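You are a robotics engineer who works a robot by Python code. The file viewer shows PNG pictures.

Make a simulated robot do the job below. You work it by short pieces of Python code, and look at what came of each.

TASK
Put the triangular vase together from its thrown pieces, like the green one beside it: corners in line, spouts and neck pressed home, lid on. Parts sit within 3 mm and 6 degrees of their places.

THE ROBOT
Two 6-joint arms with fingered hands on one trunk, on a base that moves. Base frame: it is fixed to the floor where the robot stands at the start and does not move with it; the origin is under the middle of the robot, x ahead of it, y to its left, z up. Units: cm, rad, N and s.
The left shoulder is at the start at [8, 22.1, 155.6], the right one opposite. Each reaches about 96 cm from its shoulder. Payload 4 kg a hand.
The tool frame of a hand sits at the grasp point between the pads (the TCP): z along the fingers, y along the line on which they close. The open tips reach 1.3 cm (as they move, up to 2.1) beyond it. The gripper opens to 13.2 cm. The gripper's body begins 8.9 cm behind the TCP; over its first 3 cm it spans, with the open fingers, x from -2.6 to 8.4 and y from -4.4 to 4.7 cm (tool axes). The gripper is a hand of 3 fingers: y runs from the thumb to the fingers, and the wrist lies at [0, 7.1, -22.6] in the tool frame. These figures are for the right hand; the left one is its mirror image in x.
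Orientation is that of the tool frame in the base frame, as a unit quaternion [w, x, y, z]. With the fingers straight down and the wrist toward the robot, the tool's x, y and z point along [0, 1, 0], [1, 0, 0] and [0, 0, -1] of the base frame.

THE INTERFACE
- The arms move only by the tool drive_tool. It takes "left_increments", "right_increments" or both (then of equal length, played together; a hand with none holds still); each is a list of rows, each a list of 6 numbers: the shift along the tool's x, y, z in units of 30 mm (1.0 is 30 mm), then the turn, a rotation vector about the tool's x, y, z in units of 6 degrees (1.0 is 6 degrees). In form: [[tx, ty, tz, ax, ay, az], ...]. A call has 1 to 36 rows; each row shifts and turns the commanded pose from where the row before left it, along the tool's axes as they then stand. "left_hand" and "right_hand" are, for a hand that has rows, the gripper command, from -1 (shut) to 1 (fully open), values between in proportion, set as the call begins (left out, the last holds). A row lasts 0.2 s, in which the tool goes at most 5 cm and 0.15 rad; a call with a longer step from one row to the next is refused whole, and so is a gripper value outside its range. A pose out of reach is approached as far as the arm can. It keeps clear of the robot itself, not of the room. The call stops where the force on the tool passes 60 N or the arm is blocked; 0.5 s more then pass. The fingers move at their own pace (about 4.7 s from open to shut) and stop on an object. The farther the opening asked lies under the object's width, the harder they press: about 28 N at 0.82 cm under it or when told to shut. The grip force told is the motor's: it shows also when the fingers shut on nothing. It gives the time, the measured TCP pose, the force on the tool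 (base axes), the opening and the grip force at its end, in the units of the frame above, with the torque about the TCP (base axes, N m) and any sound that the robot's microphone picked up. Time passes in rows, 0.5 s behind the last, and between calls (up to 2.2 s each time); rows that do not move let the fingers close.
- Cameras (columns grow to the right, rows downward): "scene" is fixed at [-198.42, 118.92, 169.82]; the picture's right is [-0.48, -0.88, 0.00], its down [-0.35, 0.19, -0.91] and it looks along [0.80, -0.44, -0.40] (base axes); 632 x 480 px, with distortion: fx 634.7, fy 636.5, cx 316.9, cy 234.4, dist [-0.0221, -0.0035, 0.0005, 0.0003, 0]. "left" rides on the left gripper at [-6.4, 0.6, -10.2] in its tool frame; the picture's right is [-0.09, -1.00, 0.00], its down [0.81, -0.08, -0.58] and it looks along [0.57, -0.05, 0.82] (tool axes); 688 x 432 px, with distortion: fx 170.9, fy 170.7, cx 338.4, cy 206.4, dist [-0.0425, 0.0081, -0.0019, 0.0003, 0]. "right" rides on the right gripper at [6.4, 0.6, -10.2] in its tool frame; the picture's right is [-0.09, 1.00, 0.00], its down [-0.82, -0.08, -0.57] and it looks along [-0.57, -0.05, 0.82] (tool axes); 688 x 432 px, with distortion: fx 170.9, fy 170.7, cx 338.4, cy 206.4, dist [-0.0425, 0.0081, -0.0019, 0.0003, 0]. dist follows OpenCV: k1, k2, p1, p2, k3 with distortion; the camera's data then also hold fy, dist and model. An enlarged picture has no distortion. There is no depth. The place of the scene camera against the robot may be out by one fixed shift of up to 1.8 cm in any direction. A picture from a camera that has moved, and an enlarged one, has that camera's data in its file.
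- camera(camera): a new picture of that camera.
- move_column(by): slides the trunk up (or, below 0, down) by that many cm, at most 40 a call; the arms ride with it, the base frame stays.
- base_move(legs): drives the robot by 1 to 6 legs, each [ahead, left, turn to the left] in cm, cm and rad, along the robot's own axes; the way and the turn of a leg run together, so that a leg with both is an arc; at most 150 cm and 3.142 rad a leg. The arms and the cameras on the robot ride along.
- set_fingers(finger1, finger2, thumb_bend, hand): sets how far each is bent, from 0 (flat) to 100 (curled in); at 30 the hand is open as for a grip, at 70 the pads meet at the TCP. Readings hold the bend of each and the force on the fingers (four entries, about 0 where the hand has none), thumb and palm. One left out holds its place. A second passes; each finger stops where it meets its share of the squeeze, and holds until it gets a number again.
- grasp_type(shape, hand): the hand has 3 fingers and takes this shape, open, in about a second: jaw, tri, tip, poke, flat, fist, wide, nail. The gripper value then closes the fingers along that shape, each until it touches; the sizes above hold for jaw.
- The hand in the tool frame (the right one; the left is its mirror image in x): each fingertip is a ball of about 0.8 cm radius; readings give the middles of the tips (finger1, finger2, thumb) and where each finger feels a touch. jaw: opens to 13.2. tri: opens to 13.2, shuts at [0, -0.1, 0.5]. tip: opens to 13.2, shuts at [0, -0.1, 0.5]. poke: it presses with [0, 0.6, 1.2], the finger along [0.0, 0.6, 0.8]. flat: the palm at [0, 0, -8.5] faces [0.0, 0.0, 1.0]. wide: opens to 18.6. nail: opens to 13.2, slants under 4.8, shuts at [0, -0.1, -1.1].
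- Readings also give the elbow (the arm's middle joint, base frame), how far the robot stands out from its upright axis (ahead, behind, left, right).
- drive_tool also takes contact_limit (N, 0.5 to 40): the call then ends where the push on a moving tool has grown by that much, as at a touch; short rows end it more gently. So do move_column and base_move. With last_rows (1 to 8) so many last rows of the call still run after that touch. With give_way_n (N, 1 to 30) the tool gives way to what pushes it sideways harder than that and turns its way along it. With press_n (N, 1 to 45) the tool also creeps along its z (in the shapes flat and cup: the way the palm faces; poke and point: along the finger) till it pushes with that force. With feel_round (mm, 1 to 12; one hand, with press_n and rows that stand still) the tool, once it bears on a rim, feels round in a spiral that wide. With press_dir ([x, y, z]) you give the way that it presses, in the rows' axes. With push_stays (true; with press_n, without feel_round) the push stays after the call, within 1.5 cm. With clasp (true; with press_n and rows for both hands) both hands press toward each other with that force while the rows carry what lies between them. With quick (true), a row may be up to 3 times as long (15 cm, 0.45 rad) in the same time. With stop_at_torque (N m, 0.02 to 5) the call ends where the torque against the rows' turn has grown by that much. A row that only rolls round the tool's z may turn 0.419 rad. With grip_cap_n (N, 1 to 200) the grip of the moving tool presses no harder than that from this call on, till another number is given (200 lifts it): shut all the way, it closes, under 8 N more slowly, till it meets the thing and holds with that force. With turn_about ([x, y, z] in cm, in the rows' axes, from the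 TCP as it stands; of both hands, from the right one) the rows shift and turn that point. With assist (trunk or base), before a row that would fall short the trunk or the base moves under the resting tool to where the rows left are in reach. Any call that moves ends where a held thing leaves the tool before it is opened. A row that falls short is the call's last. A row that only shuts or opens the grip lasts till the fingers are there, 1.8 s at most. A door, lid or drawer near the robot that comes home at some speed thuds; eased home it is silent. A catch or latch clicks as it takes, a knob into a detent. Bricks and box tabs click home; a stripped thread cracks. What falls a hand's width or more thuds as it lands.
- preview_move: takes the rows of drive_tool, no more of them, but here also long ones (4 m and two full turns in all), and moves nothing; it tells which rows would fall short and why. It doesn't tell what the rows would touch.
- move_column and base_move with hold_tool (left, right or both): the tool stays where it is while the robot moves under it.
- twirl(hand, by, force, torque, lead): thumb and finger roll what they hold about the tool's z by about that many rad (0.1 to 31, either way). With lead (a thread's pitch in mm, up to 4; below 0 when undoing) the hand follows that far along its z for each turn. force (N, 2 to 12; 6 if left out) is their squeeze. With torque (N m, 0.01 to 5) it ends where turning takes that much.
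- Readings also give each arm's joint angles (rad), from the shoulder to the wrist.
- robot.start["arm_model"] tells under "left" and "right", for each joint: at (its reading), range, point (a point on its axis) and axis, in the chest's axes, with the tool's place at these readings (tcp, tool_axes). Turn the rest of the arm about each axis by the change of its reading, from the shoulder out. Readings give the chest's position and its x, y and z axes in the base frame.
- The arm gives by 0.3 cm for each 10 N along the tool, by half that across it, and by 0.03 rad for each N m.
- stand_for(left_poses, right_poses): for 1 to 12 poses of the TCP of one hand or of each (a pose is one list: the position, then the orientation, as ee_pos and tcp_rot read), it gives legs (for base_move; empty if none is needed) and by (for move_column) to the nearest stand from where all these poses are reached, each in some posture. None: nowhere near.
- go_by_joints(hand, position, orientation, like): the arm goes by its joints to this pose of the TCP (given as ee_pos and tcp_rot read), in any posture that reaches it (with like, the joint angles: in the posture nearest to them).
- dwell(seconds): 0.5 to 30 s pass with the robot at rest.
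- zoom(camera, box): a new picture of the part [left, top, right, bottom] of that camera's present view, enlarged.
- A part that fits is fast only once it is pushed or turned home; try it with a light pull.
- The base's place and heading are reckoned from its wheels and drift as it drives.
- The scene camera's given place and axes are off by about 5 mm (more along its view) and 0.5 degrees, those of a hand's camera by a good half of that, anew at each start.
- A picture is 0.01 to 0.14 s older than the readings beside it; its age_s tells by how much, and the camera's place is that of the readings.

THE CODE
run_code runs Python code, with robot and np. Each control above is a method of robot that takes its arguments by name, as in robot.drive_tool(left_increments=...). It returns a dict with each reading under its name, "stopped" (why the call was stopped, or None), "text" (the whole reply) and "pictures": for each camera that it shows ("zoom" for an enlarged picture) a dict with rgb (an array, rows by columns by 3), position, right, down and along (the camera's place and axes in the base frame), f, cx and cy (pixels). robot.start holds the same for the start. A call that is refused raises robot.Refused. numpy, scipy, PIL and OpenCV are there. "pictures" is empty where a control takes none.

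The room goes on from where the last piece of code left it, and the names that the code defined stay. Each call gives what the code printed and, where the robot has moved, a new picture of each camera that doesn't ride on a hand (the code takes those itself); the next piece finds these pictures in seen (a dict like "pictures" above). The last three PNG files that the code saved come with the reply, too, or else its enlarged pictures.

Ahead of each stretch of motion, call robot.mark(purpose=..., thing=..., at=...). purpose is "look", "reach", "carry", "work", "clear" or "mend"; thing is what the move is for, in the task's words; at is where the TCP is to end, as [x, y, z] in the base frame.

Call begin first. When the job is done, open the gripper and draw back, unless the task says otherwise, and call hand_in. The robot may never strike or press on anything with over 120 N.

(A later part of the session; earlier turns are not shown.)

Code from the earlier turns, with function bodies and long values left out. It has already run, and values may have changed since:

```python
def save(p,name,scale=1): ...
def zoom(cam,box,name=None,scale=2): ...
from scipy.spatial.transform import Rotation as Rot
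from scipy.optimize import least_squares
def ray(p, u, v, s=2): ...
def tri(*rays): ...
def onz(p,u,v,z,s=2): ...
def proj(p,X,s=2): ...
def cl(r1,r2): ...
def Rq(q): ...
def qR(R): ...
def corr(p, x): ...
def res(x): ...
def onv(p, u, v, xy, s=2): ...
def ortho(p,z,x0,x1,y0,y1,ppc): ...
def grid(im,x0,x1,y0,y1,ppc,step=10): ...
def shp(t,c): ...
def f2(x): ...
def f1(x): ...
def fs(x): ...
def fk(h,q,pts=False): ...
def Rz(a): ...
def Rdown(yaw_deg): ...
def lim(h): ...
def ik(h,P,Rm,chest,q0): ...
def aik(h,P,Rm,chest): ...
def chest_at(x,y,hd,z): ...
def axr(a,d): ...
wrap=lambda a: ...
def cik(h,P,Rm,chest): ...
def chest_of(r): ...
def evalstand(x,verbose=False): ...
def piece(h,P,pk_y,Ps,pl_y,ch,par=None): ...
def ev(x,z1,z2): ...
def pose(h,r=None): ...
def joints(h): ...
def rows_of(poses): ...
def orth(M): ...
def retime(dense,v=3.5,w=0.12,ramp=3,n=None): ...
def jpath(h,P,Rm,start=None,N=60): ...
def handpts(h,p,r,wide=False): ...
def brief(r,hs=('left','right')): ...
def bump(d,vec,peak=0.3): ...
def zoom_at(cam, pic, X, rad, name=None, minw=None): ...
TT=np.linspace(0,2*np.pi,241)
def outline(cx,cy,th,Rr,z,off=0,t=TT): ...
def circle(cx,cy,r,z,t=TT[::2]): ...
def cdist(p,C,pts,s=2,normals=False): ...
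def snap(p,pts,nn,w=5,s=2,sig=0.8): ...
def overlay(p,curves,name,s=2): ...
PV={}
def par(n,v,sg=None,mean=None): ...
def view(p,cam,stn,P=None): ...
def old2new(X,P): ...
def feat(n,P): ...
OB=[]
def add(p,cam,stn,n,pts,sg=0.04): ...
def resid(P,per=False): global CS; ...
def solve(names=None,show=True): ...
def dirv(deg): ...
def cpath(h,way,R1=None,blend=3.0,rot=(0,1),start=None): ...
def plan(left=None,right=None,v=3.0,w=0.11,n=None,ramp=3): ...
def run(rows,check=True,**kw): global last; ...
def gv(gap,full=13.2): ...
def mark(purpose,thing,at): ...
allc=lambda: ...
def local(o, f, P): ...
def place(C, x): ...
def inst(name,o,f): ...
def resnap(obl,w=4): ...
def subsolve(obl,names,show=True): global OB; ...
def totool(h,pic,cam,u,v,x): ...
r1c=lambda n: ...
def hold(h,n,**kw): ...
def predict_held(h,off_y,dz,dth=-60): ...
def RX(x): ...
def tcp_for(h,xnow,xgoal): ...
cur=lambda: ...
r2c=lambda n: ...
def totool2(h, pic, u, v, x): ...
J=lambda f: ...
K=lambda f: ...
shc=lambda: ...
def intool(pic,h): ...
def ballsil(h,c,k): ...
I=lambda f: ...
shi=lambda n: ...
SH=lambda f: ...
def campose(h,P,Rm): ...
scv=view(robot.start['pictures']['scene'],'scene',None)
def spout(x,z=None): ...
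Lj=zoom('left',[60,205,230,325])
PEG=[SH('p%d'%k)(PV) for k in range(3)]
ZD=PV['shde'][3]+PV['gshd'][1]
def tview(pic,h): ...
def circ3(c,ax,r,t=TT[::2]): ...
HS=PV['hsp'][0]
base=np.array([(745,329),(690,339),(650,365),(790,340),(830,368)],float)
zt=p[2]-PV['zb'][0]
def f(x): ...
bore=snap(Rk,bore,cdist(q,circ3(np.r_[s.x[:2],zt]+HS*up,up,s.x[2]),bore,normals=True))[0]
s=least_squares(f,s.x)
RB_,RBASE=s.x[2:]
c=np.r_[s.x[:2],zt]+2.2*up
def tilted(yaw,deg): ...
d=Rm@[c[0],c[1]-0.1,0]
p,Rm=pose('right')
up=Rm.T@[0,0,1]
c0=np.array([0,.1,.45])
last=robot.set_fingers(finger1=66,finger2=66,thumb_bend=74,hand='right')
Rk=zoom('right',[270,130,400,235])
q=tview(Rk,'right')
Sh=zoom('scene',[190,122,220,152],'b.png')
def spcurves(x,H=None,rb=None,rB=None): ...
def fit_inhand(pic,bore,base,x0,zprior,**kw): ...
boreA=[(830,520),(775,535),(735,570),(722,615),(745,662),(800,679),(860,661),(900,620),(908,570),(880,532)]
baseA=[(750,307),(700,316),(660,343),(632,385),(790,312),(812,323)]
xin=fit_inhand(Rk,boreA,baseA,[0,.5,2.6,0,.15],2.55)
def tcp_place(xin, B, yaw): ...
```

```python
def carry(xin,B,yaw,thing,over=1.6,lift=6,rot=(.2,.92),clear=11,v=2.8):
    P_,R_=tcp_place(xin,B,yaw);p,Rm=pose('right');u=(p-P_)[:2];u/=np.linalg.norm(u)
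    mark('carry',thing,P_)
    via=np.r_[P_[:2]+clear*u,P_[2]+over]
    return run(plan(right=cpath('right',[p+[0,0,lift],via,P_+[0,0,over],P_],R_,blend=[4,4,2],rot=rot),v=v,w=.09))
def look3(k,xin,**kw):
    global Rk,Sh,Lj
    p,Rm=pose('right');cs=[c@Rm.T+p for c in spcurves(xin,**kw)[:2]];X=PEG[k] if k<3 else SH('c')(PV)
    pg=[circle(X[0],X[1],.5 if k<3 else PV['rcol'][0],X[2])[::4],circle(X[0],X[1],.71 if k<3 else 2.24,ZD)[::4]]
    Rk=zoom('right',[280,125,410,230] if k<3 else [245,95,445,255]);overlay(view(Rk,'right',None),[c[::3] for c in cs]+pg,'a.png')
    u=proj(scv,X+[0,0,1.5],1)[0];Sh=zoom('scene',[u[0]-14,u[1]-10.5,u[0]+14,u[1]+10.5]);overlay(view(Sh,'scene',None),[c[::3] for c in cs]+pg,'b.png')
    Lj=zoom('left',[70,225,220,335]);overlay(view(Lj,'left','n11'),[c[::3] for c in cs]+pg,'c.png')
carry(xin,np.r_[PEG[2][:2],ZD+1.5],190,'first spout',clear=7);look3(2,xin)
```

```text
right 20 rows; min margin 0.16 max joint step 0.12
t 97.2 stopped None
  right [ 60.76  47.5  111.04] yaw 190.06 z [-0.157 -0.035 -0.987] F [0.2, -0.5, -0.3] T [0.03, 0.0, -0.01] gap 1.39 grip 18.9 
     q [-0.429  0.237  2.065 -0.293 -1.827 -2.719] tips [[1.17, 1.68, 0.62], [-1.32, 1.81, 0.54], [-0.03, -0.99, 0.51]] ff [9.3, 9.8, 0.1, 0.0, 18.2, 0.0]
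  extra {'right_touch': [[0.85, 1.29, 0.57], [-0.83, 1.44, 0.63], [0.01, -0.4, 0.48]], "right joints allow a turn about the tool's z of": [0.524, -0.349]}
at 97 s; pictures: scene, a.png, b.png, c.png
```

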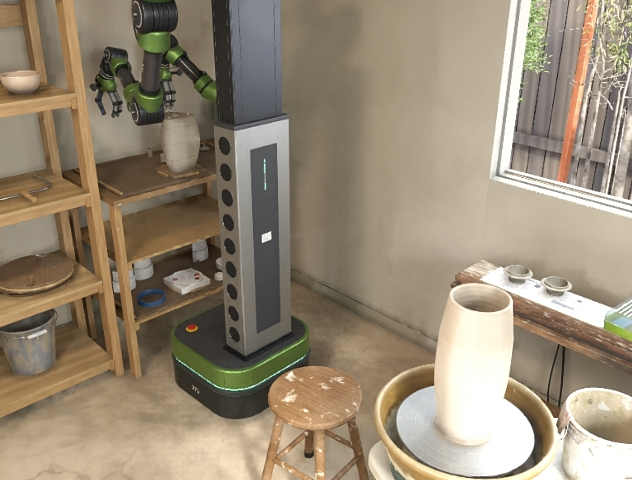

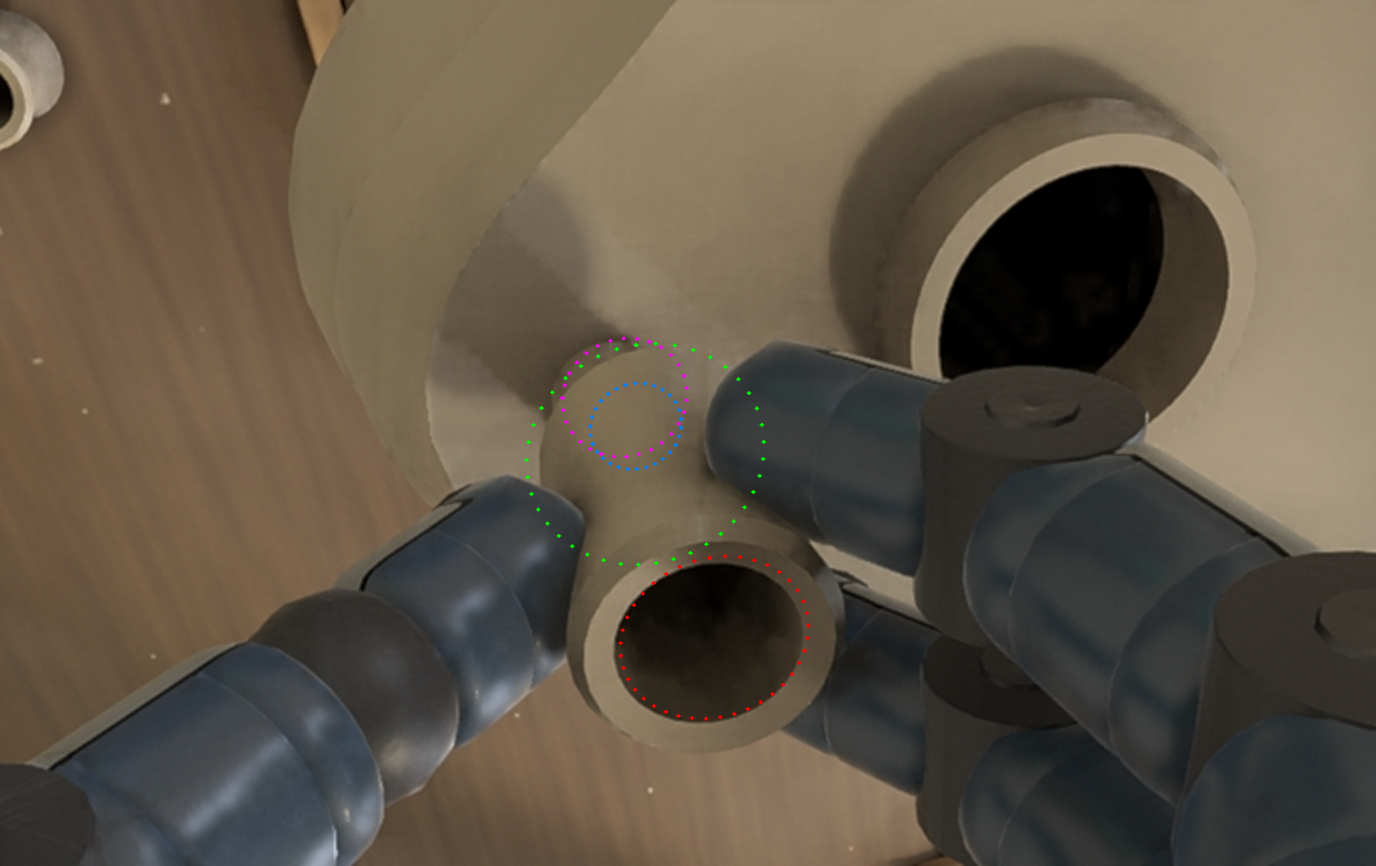

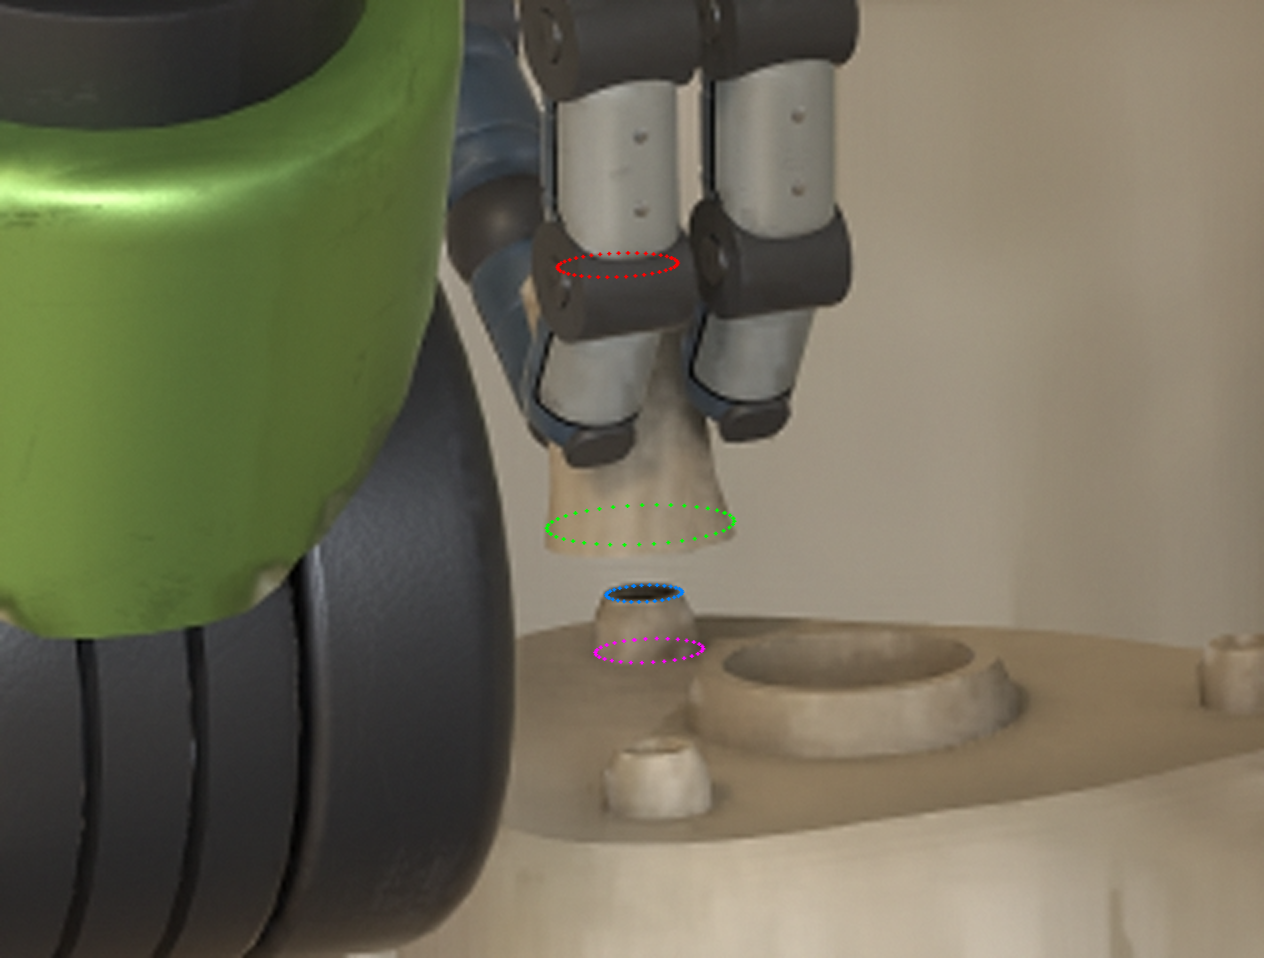

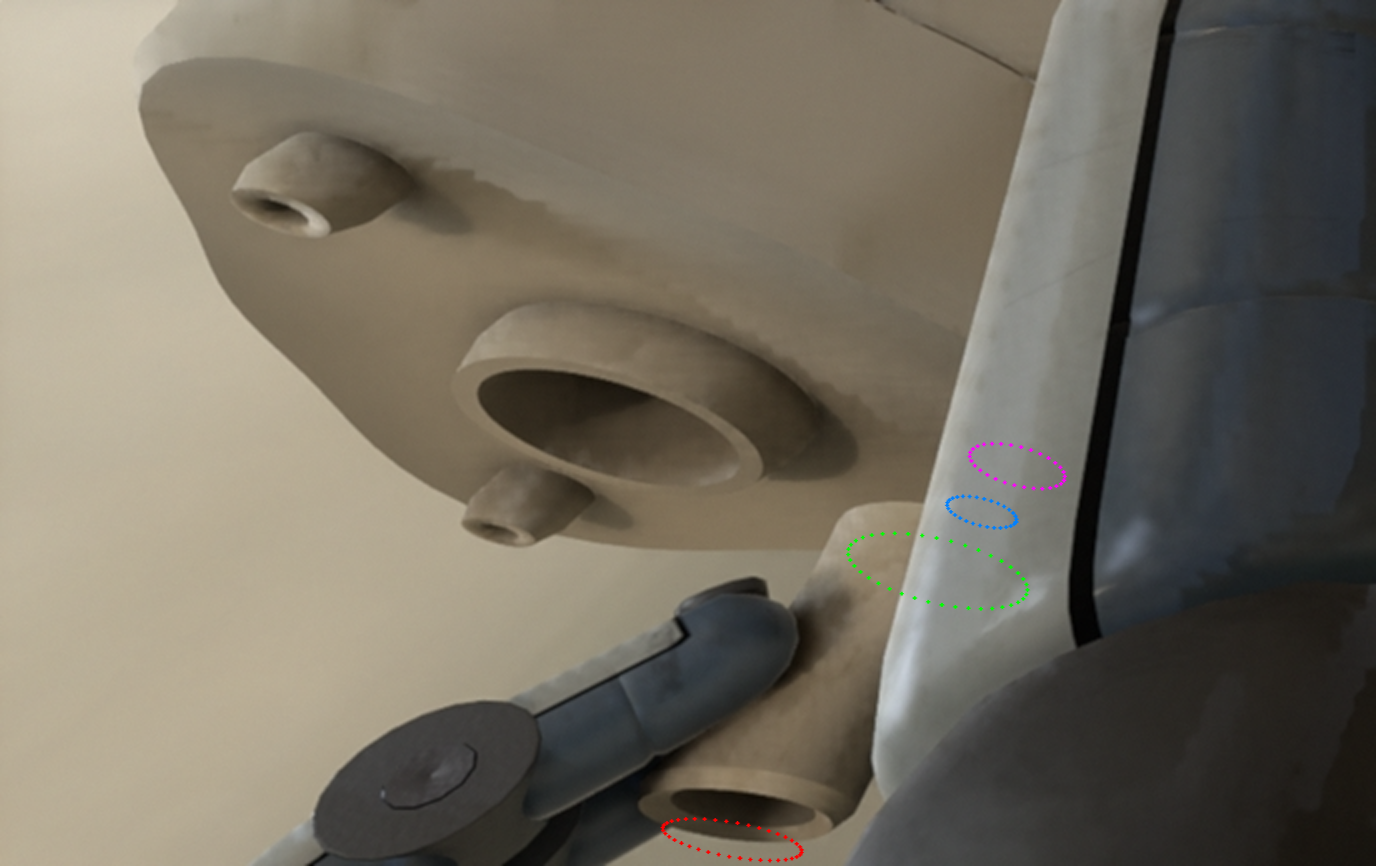

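```python
par('rpeg',0.71,[.05]);nst=[20]
def wc(P,kind):
    x=P['held'];ax=np.array([x[3],x[4],1.]);ax/=np.linalg.norm(ax);return x[:3],ax
def HC(h,r): return lambda P: circ3(wc(P,0)[0]+h*wc(P,0)[1],wc(P,0)[1],r)
def pegbase(k): return lambda P: circle(PEG[k][0],PEG[k][1],P['rpeg'][0],ZD)
def fit3(xin,right,scene,left):
    p,Rm=pose('right');ax=Rm@spcurves(xin)[2];par('held',np.r_[p+Rm@xin[:3],ax[:2]/ax[2]],[.3,.3,.3,.1,.1]);x0=PV['held'].copy()
    nst[0]+=2;sr,sl='n%d'%nst[0],'n%d'%(nst[0]+1);par(sr,np.zeros(6),[.003]*3+[.15]*3);par(sl,PV['n11'],[.003]*3+[.1]*3)
    k0=len(OB)
    for f,pts in right: add(Rk,'right',sr,f,pts,.015)
    for f,pts in scene: add(Sh,'scene',None,f,pts,.03)
    for f,pts in left: add(Lj,'left',sl,f,pts,.03)
    ob=OB[k0:];del OB[k0:];N=['held',sr,sl]
    subsolve(ob,N,False);resnap(ob);subsolve(ob,N);print('vs kinematic',PV['held']-x0)
    return PV['held'].copy(),sr
def to_goal(x,B):
    p,Rm=pose('right');ax=np.array([x[3],x[4],1.]);ax/=np.linalg.norm(ax);D=Rot.from_rotvec(np.cross(ax,[0,0,1])).as_matrix()
    return np.array(B)+D@(p-x[:3]),D@Rm
BORE=HC(HS,RB_);BASE=HC(0,RBASE)
LEFTREF=[(SH('p0'),(281,212)),(SH('p1'),(498,531)),(SH('cin'),[(477,392),(505,371),(560,370),(630,386),(700,420),(738,460),(715,484),(650,484),(580,465),(515,434)])]
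x,sr=fit3(xin,[(BORE,[(720,563),(665,576),(628,608),(615,650),(632,696),(690,722),(750,709),(790,675),(802,630),(778,582)]),(BASE,[(640,349),(595,367),(560,400),(541,450),(548,490)]),
   (SH('cin'),[(1120,166),(1060,180),(1000,222),(958,280),(940,345),(1180,183),(1220,235),(1226,300),(1200,365)]),(SH('top'),[(660,22),(600,95),(540,163),(480,245),(440,325),(426,395),(440,465)]),(pegbase(2),[(610,339),(580,351),(558,380)])],
  [(BASE,[(546,540),(570,551),(620,555),(680,551),(720,542),(735,530)])],
  LEFTREF+[(BORE,[(673,799),(700,789),(750,792),(795,808),(815,828),(790,838),(740,833),(695,818)]),(BASE,[(850,512),(880,503),(912,502)])])
print('base - peg',x[:3]-np.r_[PEG[2][:2],ZD],'tilt',np.degrees(x[3:]))
```

```text
held [59.664, 47.3402, 108.4828, 0.0503, 0.0155] +- [0.013 0.015 0.012 0.005 0.005]
n22 [0.0005, 0.0002, 0.0006, 0.1146, -0.0172, 0.0107] +- [0.003 0.002 0.002 0.041 0.044 0.024]
n23 [0.0036, -0.0009, -0.0041, -0.1767, 0.0398, 0.0471] +- [0.002 0.002 0.002 0.081 0.074 0.063]
rms [0.007, 0.011, 0.016, 0.023, 0.011, 0.045, 0.017, 0.016, 0.008, 0.068, 0.079]
vs kinematic [-0.269  0.06  -0.137  0.046  0.016]
base - peg [-0.226  0.014  1.554] tilt [2.881 0.885]
at 97 s; pictures: none, as the robot has not moved
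```

```python
P_,R_=to_goal(x,np.r_[PEG[2][:2],ZD+0.95]);zseat=P_[2]-0.95
p,Rm=pose('right');ax=Rm.T@np.array([x[3],x[4],1.]);xin=np.r_[Rm.T@(x[:3]-p),ax[:2]/-ax[2]]
run(plan(right=cpath('right',[P_,P_+[0,0,-1.0]],R_,rot=(0,.35),blend=.15),n=9,ramp=1),contact_limit=4);print('seat z',zseat,P_)
look3(2,xin)
```

```text
right 9 rows; min margin 0.19 max joint step 0.01
t 99.4 stopped None
  right [ 60.79  47.4  109.55] yaw 190.09 z [-0.102 -0.016 -0.995] F [-1.0, -0.3, 1.3] T [0.0, -0.01, 0.01] gap 1.39 grip 18.7 
     q [-0.44   0.187  2.077 -0.316 -1.74  -2.7  ] tips [[1.17, 1.68, 0.62], [-1.32, 1.81, 0.54], [-0.03, -0.99, 0.51]] ff [9.6, 9.8, 0.1, 0.0, 18.3, 0.0]
  extra {'right_touch': [[0.83, 1.28, 0.52], [-0.8, 1.41, 0.59], [0.0, -0.35, 0.46]], "right joints allow a turn about the tool's z of": [0.698, -0.349]}
seat z 109.53998965029875 [ 60.856  47.446 110.49 ]
at 99 s; pictures: scene, a.png, b.png, c.png
```

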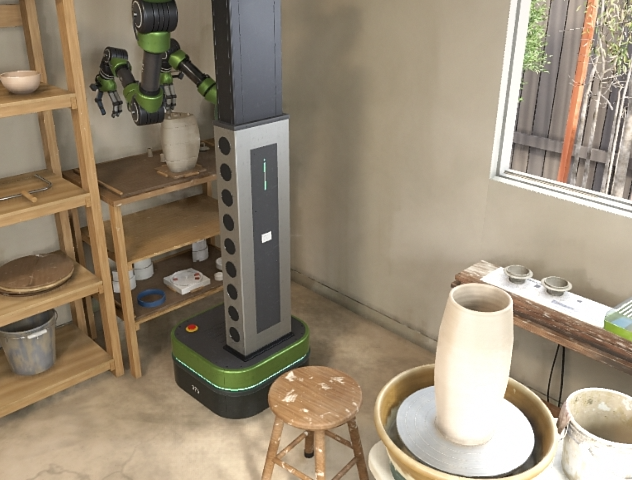

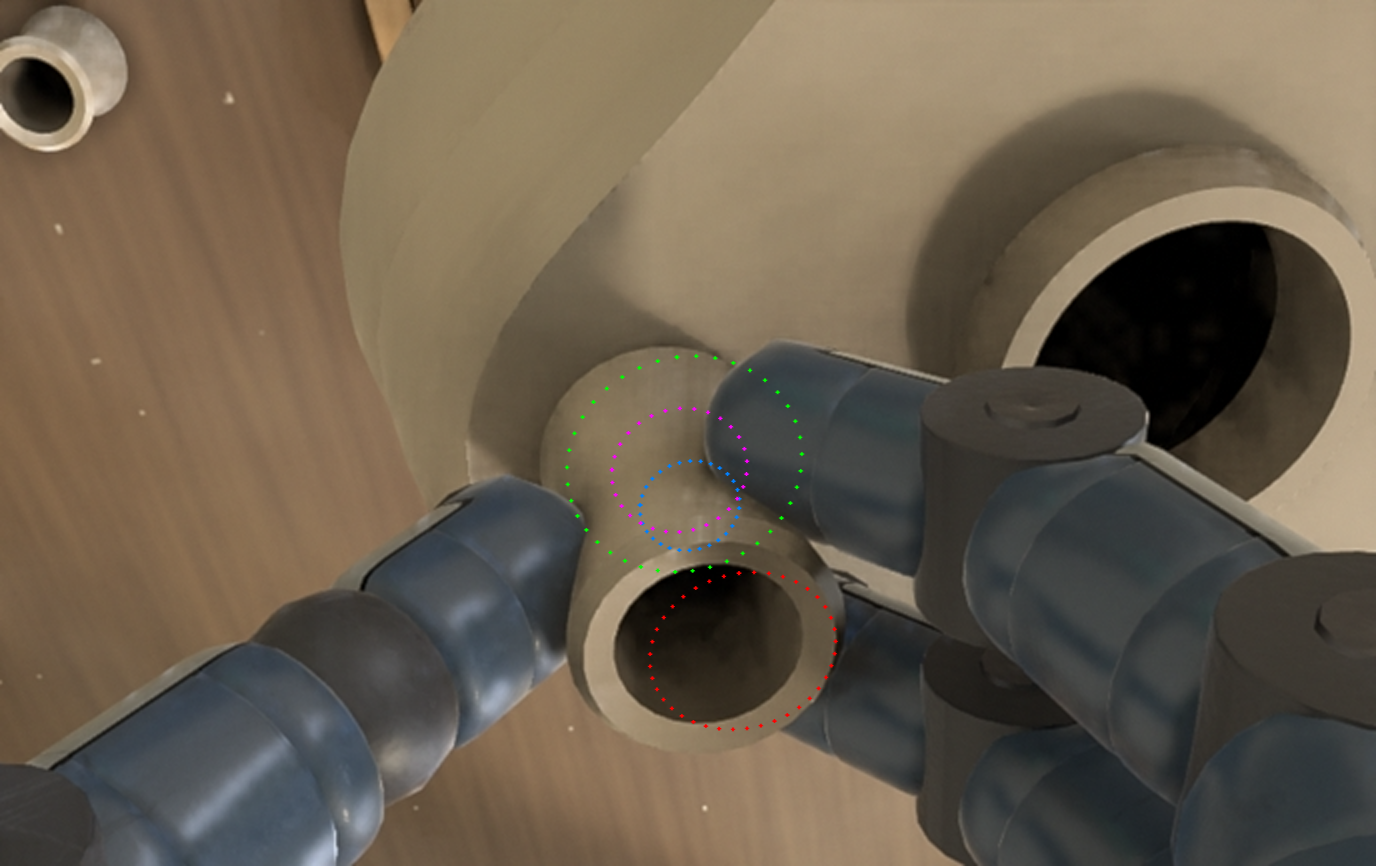

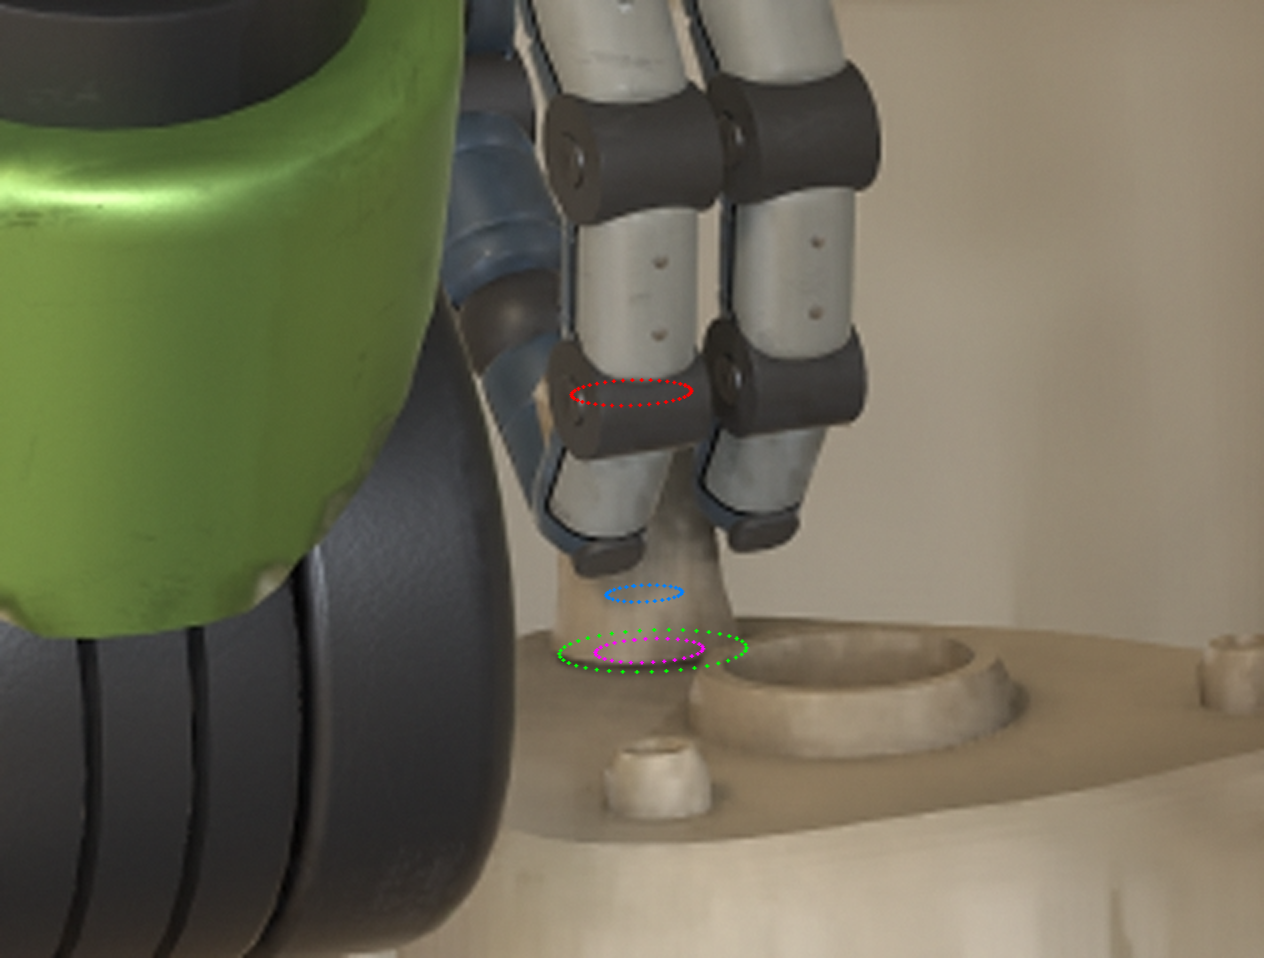

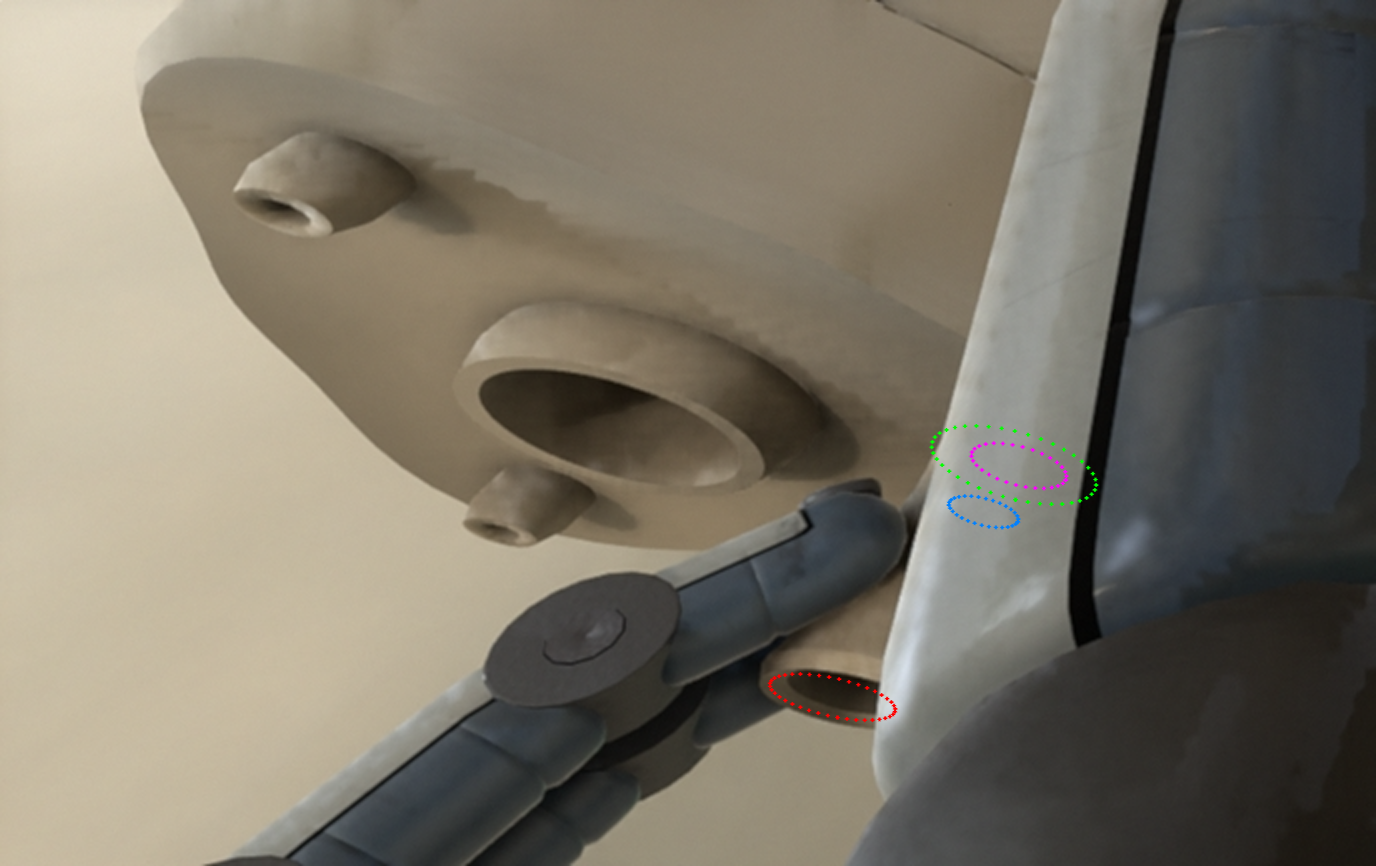

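```python
def press(n,rows=6):
    p,Rm=pose('right');d=Rm.T@[0,0,-1]
    r=hold('right',rows,press_n=n,press_dir=[float(v) for v in d])
    print([l for l in r['text'].split('\n') if not l.startswith(('left','right_','chest','trunk','robot','stands','time'))]);return r
press(14);look3(2,xin)
```

```text
t 101.2 stopped None
  right [ 61.01  47.27 109.2 ] yaw 190.09 z [-0.104 -0.015 -0.995] F [2.1, 0.0, 11.0] T [-0.02, 0.07, 0.01] gap 1.38 grip 20.3 
     q [-0.436  0.185  2.07  -0.312 -1.728 -2.698] tips [[1.21, 1.76, 0.58], [-1.22, 1.91, 0.6], [0.01, -0.83, 0.33]] ff [9.8, 10.9, 0.1, 0.1, 19.8, 0.0]
  extra {'left_mean force': [-0.16, 0.01, 0.25], 'right_mean force': [-0.29, -0.26, 10.25], 'right_touch': [[0.83, 1.48, 0.55], [-0.83, 1.5, 0.48], [-0.01, -0.3, 0.5]], "right joints allow a turn about the tool's z of": [0.698, -0.349], 'heard': 'snap'}
["right joints allow a turn about the tool's z of: [0.698, -0.349]", 'heard: snap']
at 101 s; pictures: scene, a.png, b.png, c.png
```

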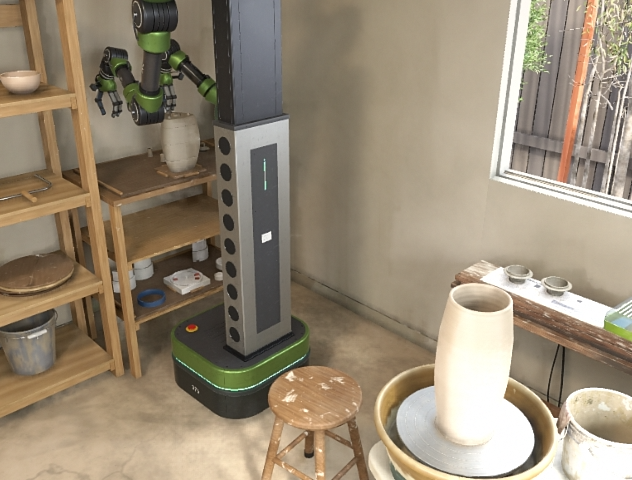

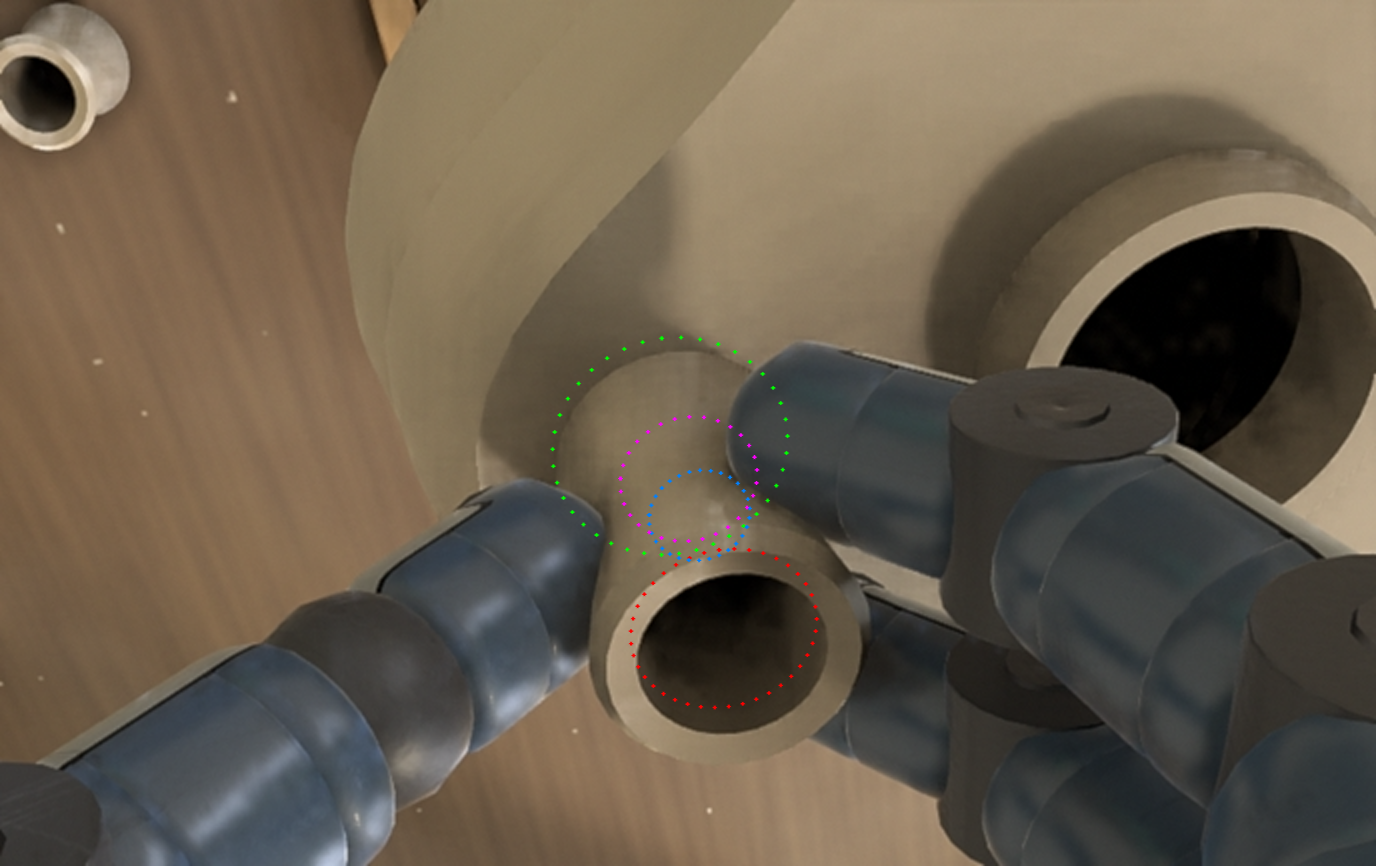

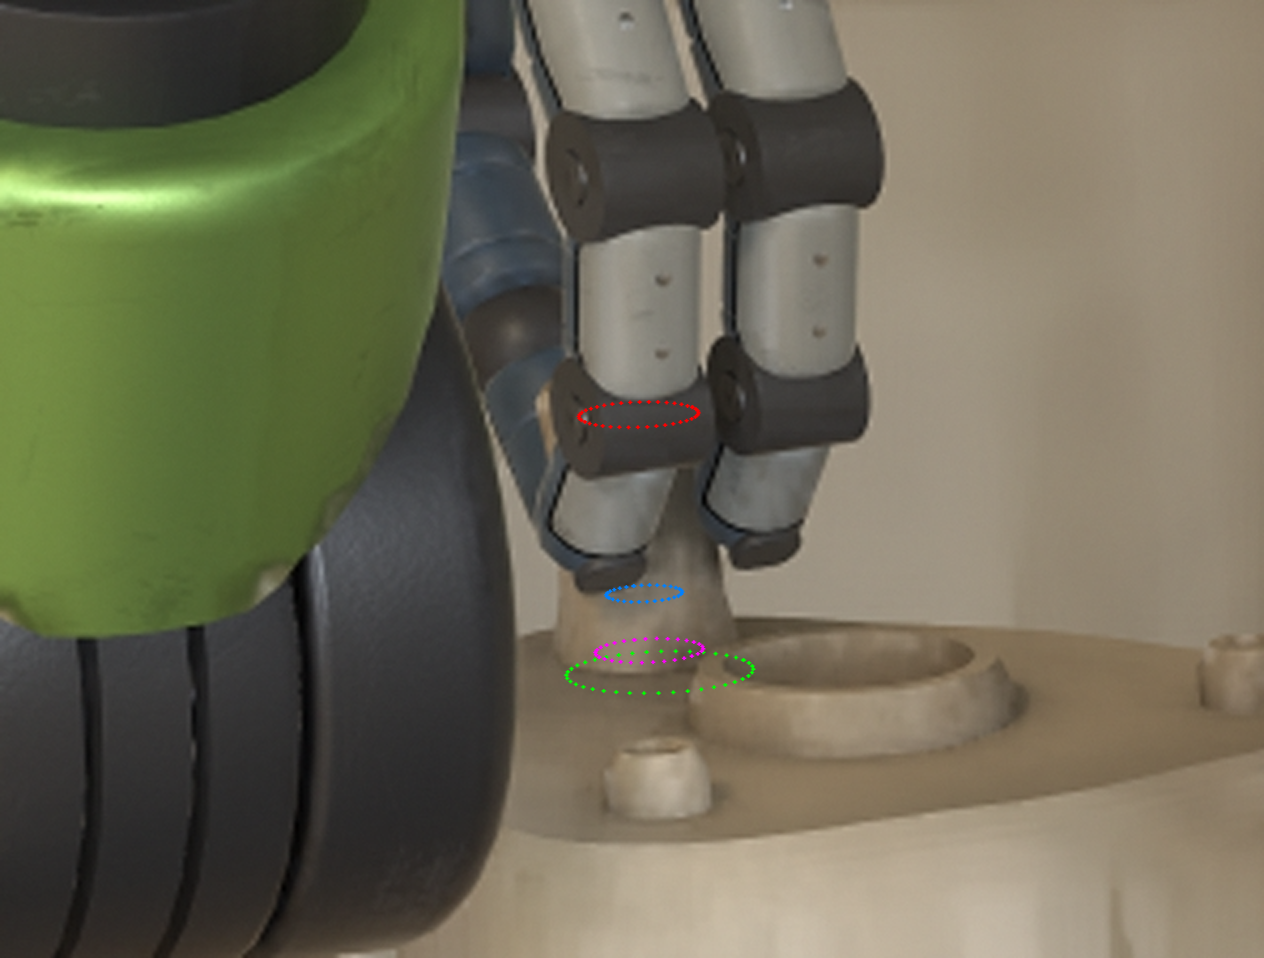

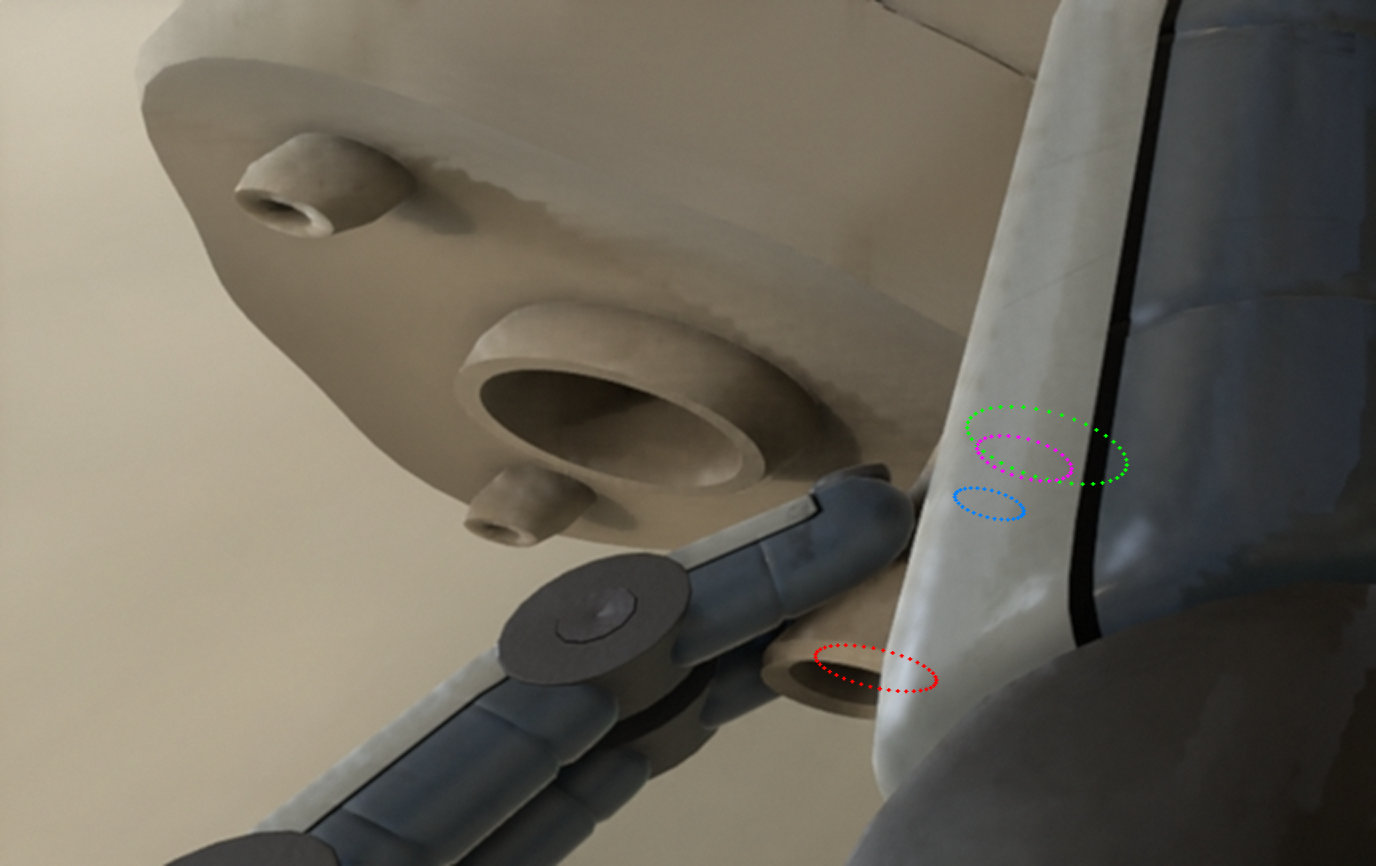

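```python
def pull(d=0.35):
    p,Rm=pose('right');u=Rm.T@[0,0,1]
    return run({'right_increments':[[float(v) for v in np.r_[u*d/3/3,0,0,0]]]*3+[[0.0]*6]*3},check=False)
S_before=Sh
pull(0.35);look3(2,xin)
```

```text
t 102.5 stopped None
  right [ 60.74  47.37 109.42] yaw 190.09 z [-0.102 -0.016 -0.995] F [0.8, -0.5, 4.3] T [-0.01, -0.05, -0.03] gap 1.38 grip 20.0 
     q [-0.44   0.185  2.072 -0.316 -1.731 -2.698] tips [[1.16, 1.85, 0.62], [-1.22, 1.91, 0.6], [0.03, -0.96, 0.35]] ff [10.0, 10.5, 0.1, 0.0, 18.7, 0.0]
  extra {'left_mean force': [0.08, 0.02, -0.34], 'right_mean force': [0.58, -0.23, 5.09], 'right_touch': [[0.77, 1.41, 0.52], [-0.69, 1.49, 0.49], [0.01, -0.28, 0.59]], "right joints allow a turn about the tool's z of": [0.698, -0.349]}
at 103 s; pictures: scene, a.png, b.png, c.png
```

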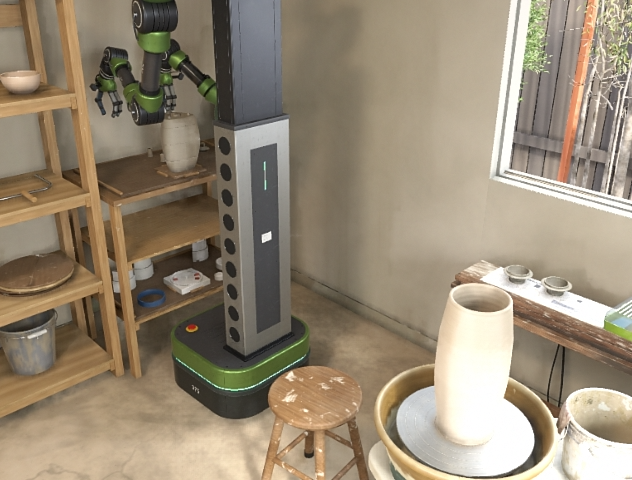

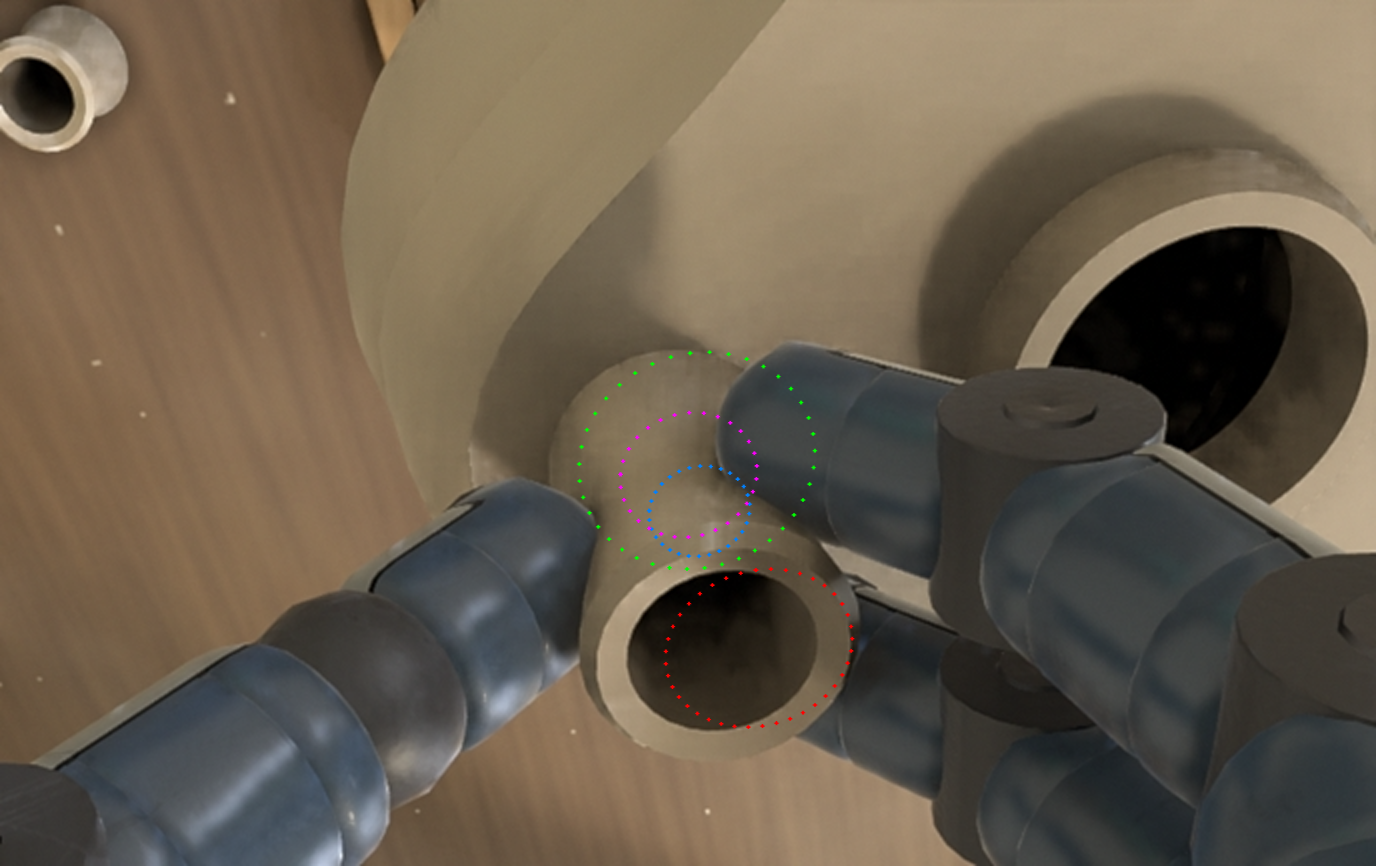

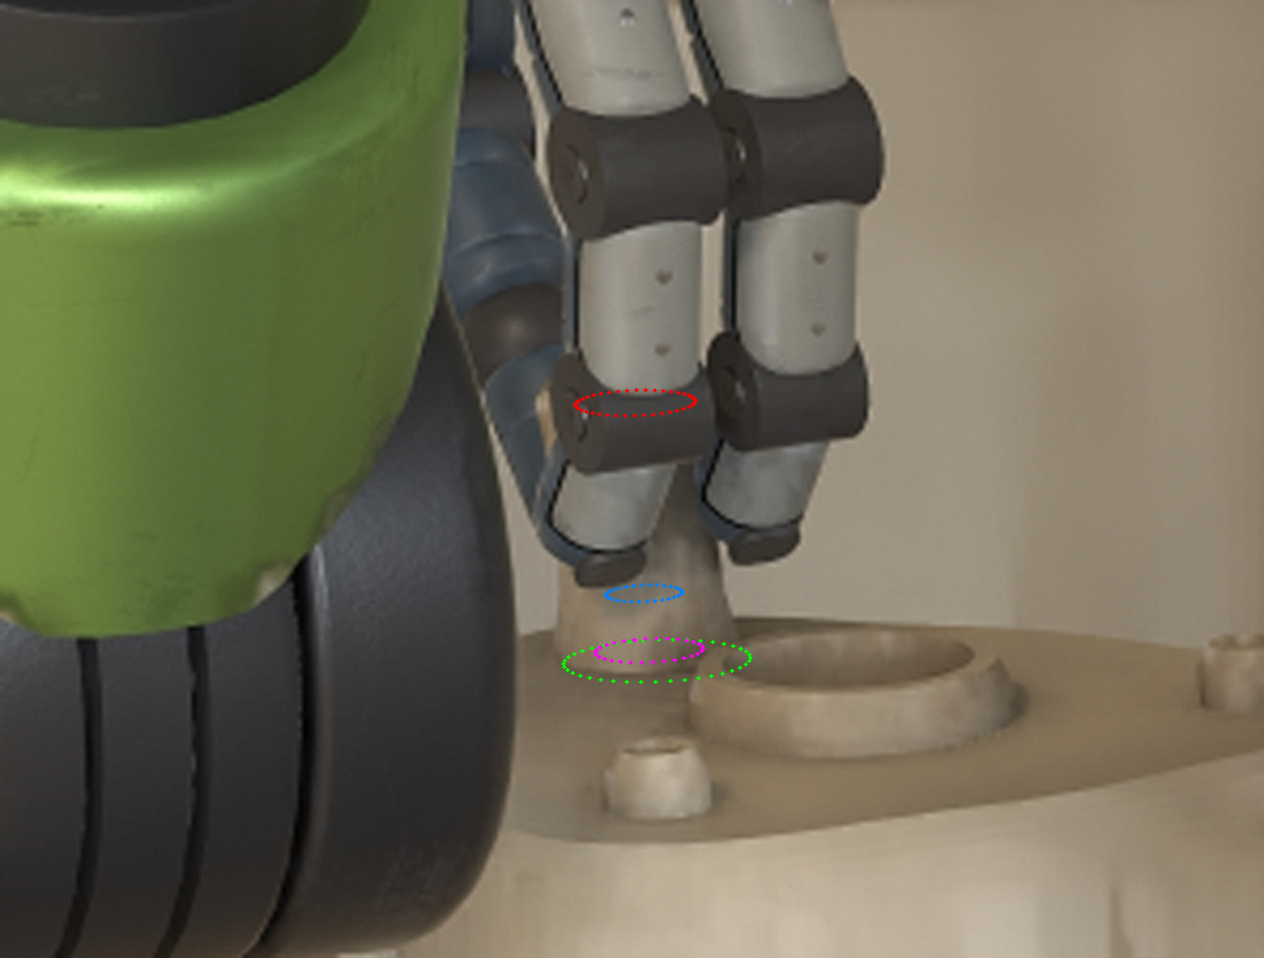

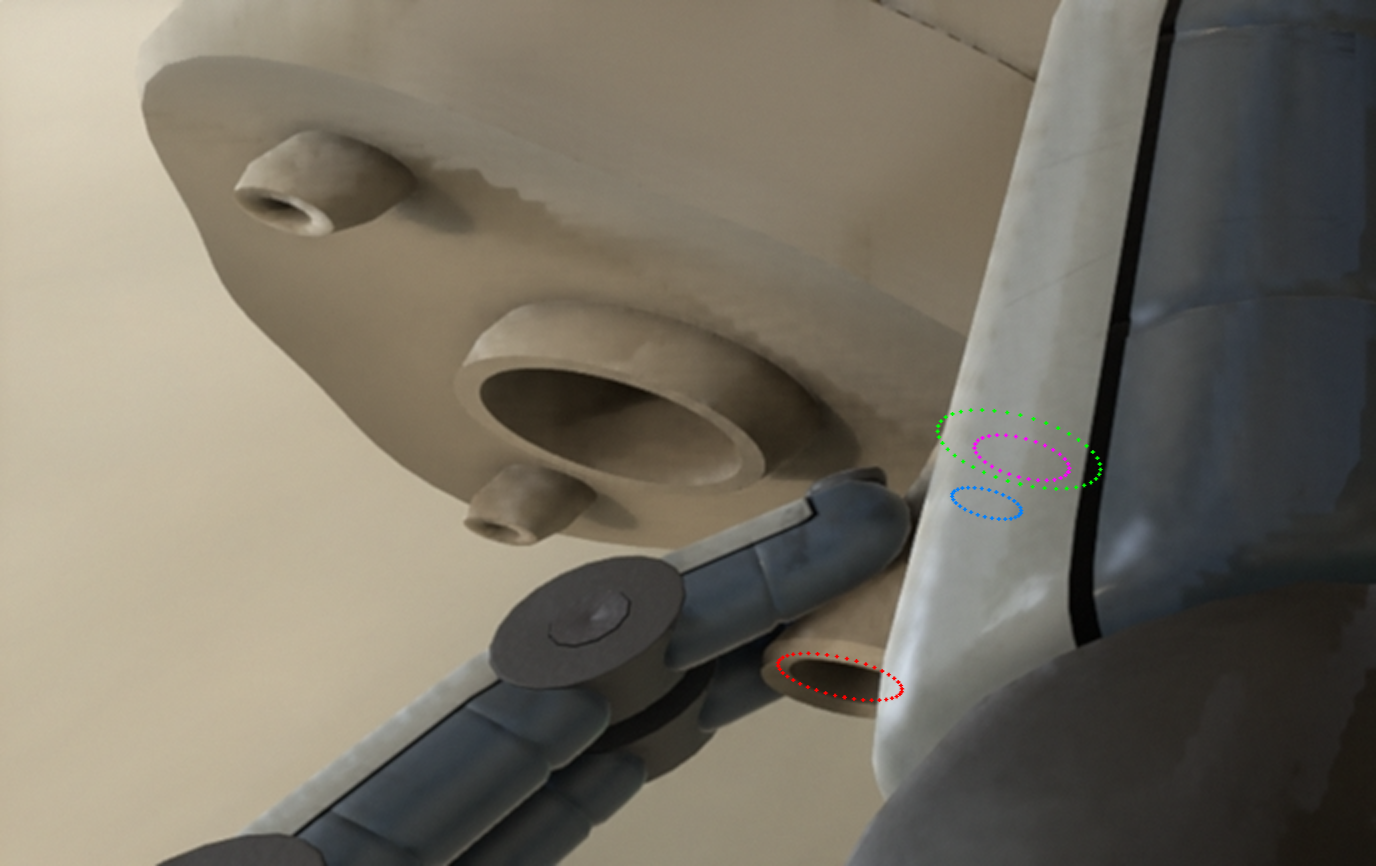

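```python
pull(0.38);look3(2,xin)
import os;os.remove('c.png')
```

```text
t 103.8 stopped None
  right [ 60.87  47.36 109.43] yaw 190.15 z [-0.102 -0.019 -0.995] F [-0.2, -0.6, -2.8] T [-0.01, -0.07, 0.01] gap 1.39 grip 18.3 
     q [-0.442  0.185  2.077 -0.318 -1.737 -2.7  ] tips [[1.19, 1.63, 0.56], [-1.16, 1.78, 0.64], [0.04, -0.85, 0.47]] ff [9.5, 10.1, 0.0, 0.0, 17.8, 0.1]
  extra {'left_mean force': [0.28, 0.31, 0.01], 'right_mean force': [0.14, -0.02, -2.33], 'right_touch': [[0.79, 1.45, 0.52], [-0.76, 1.53, 0.38], [0.01, -0.27, 0.49]], "right joints allow a turn about the tool's z of": [0.698, -0.349]}
at 104 s; pictures: scene, a.png, b.png
```

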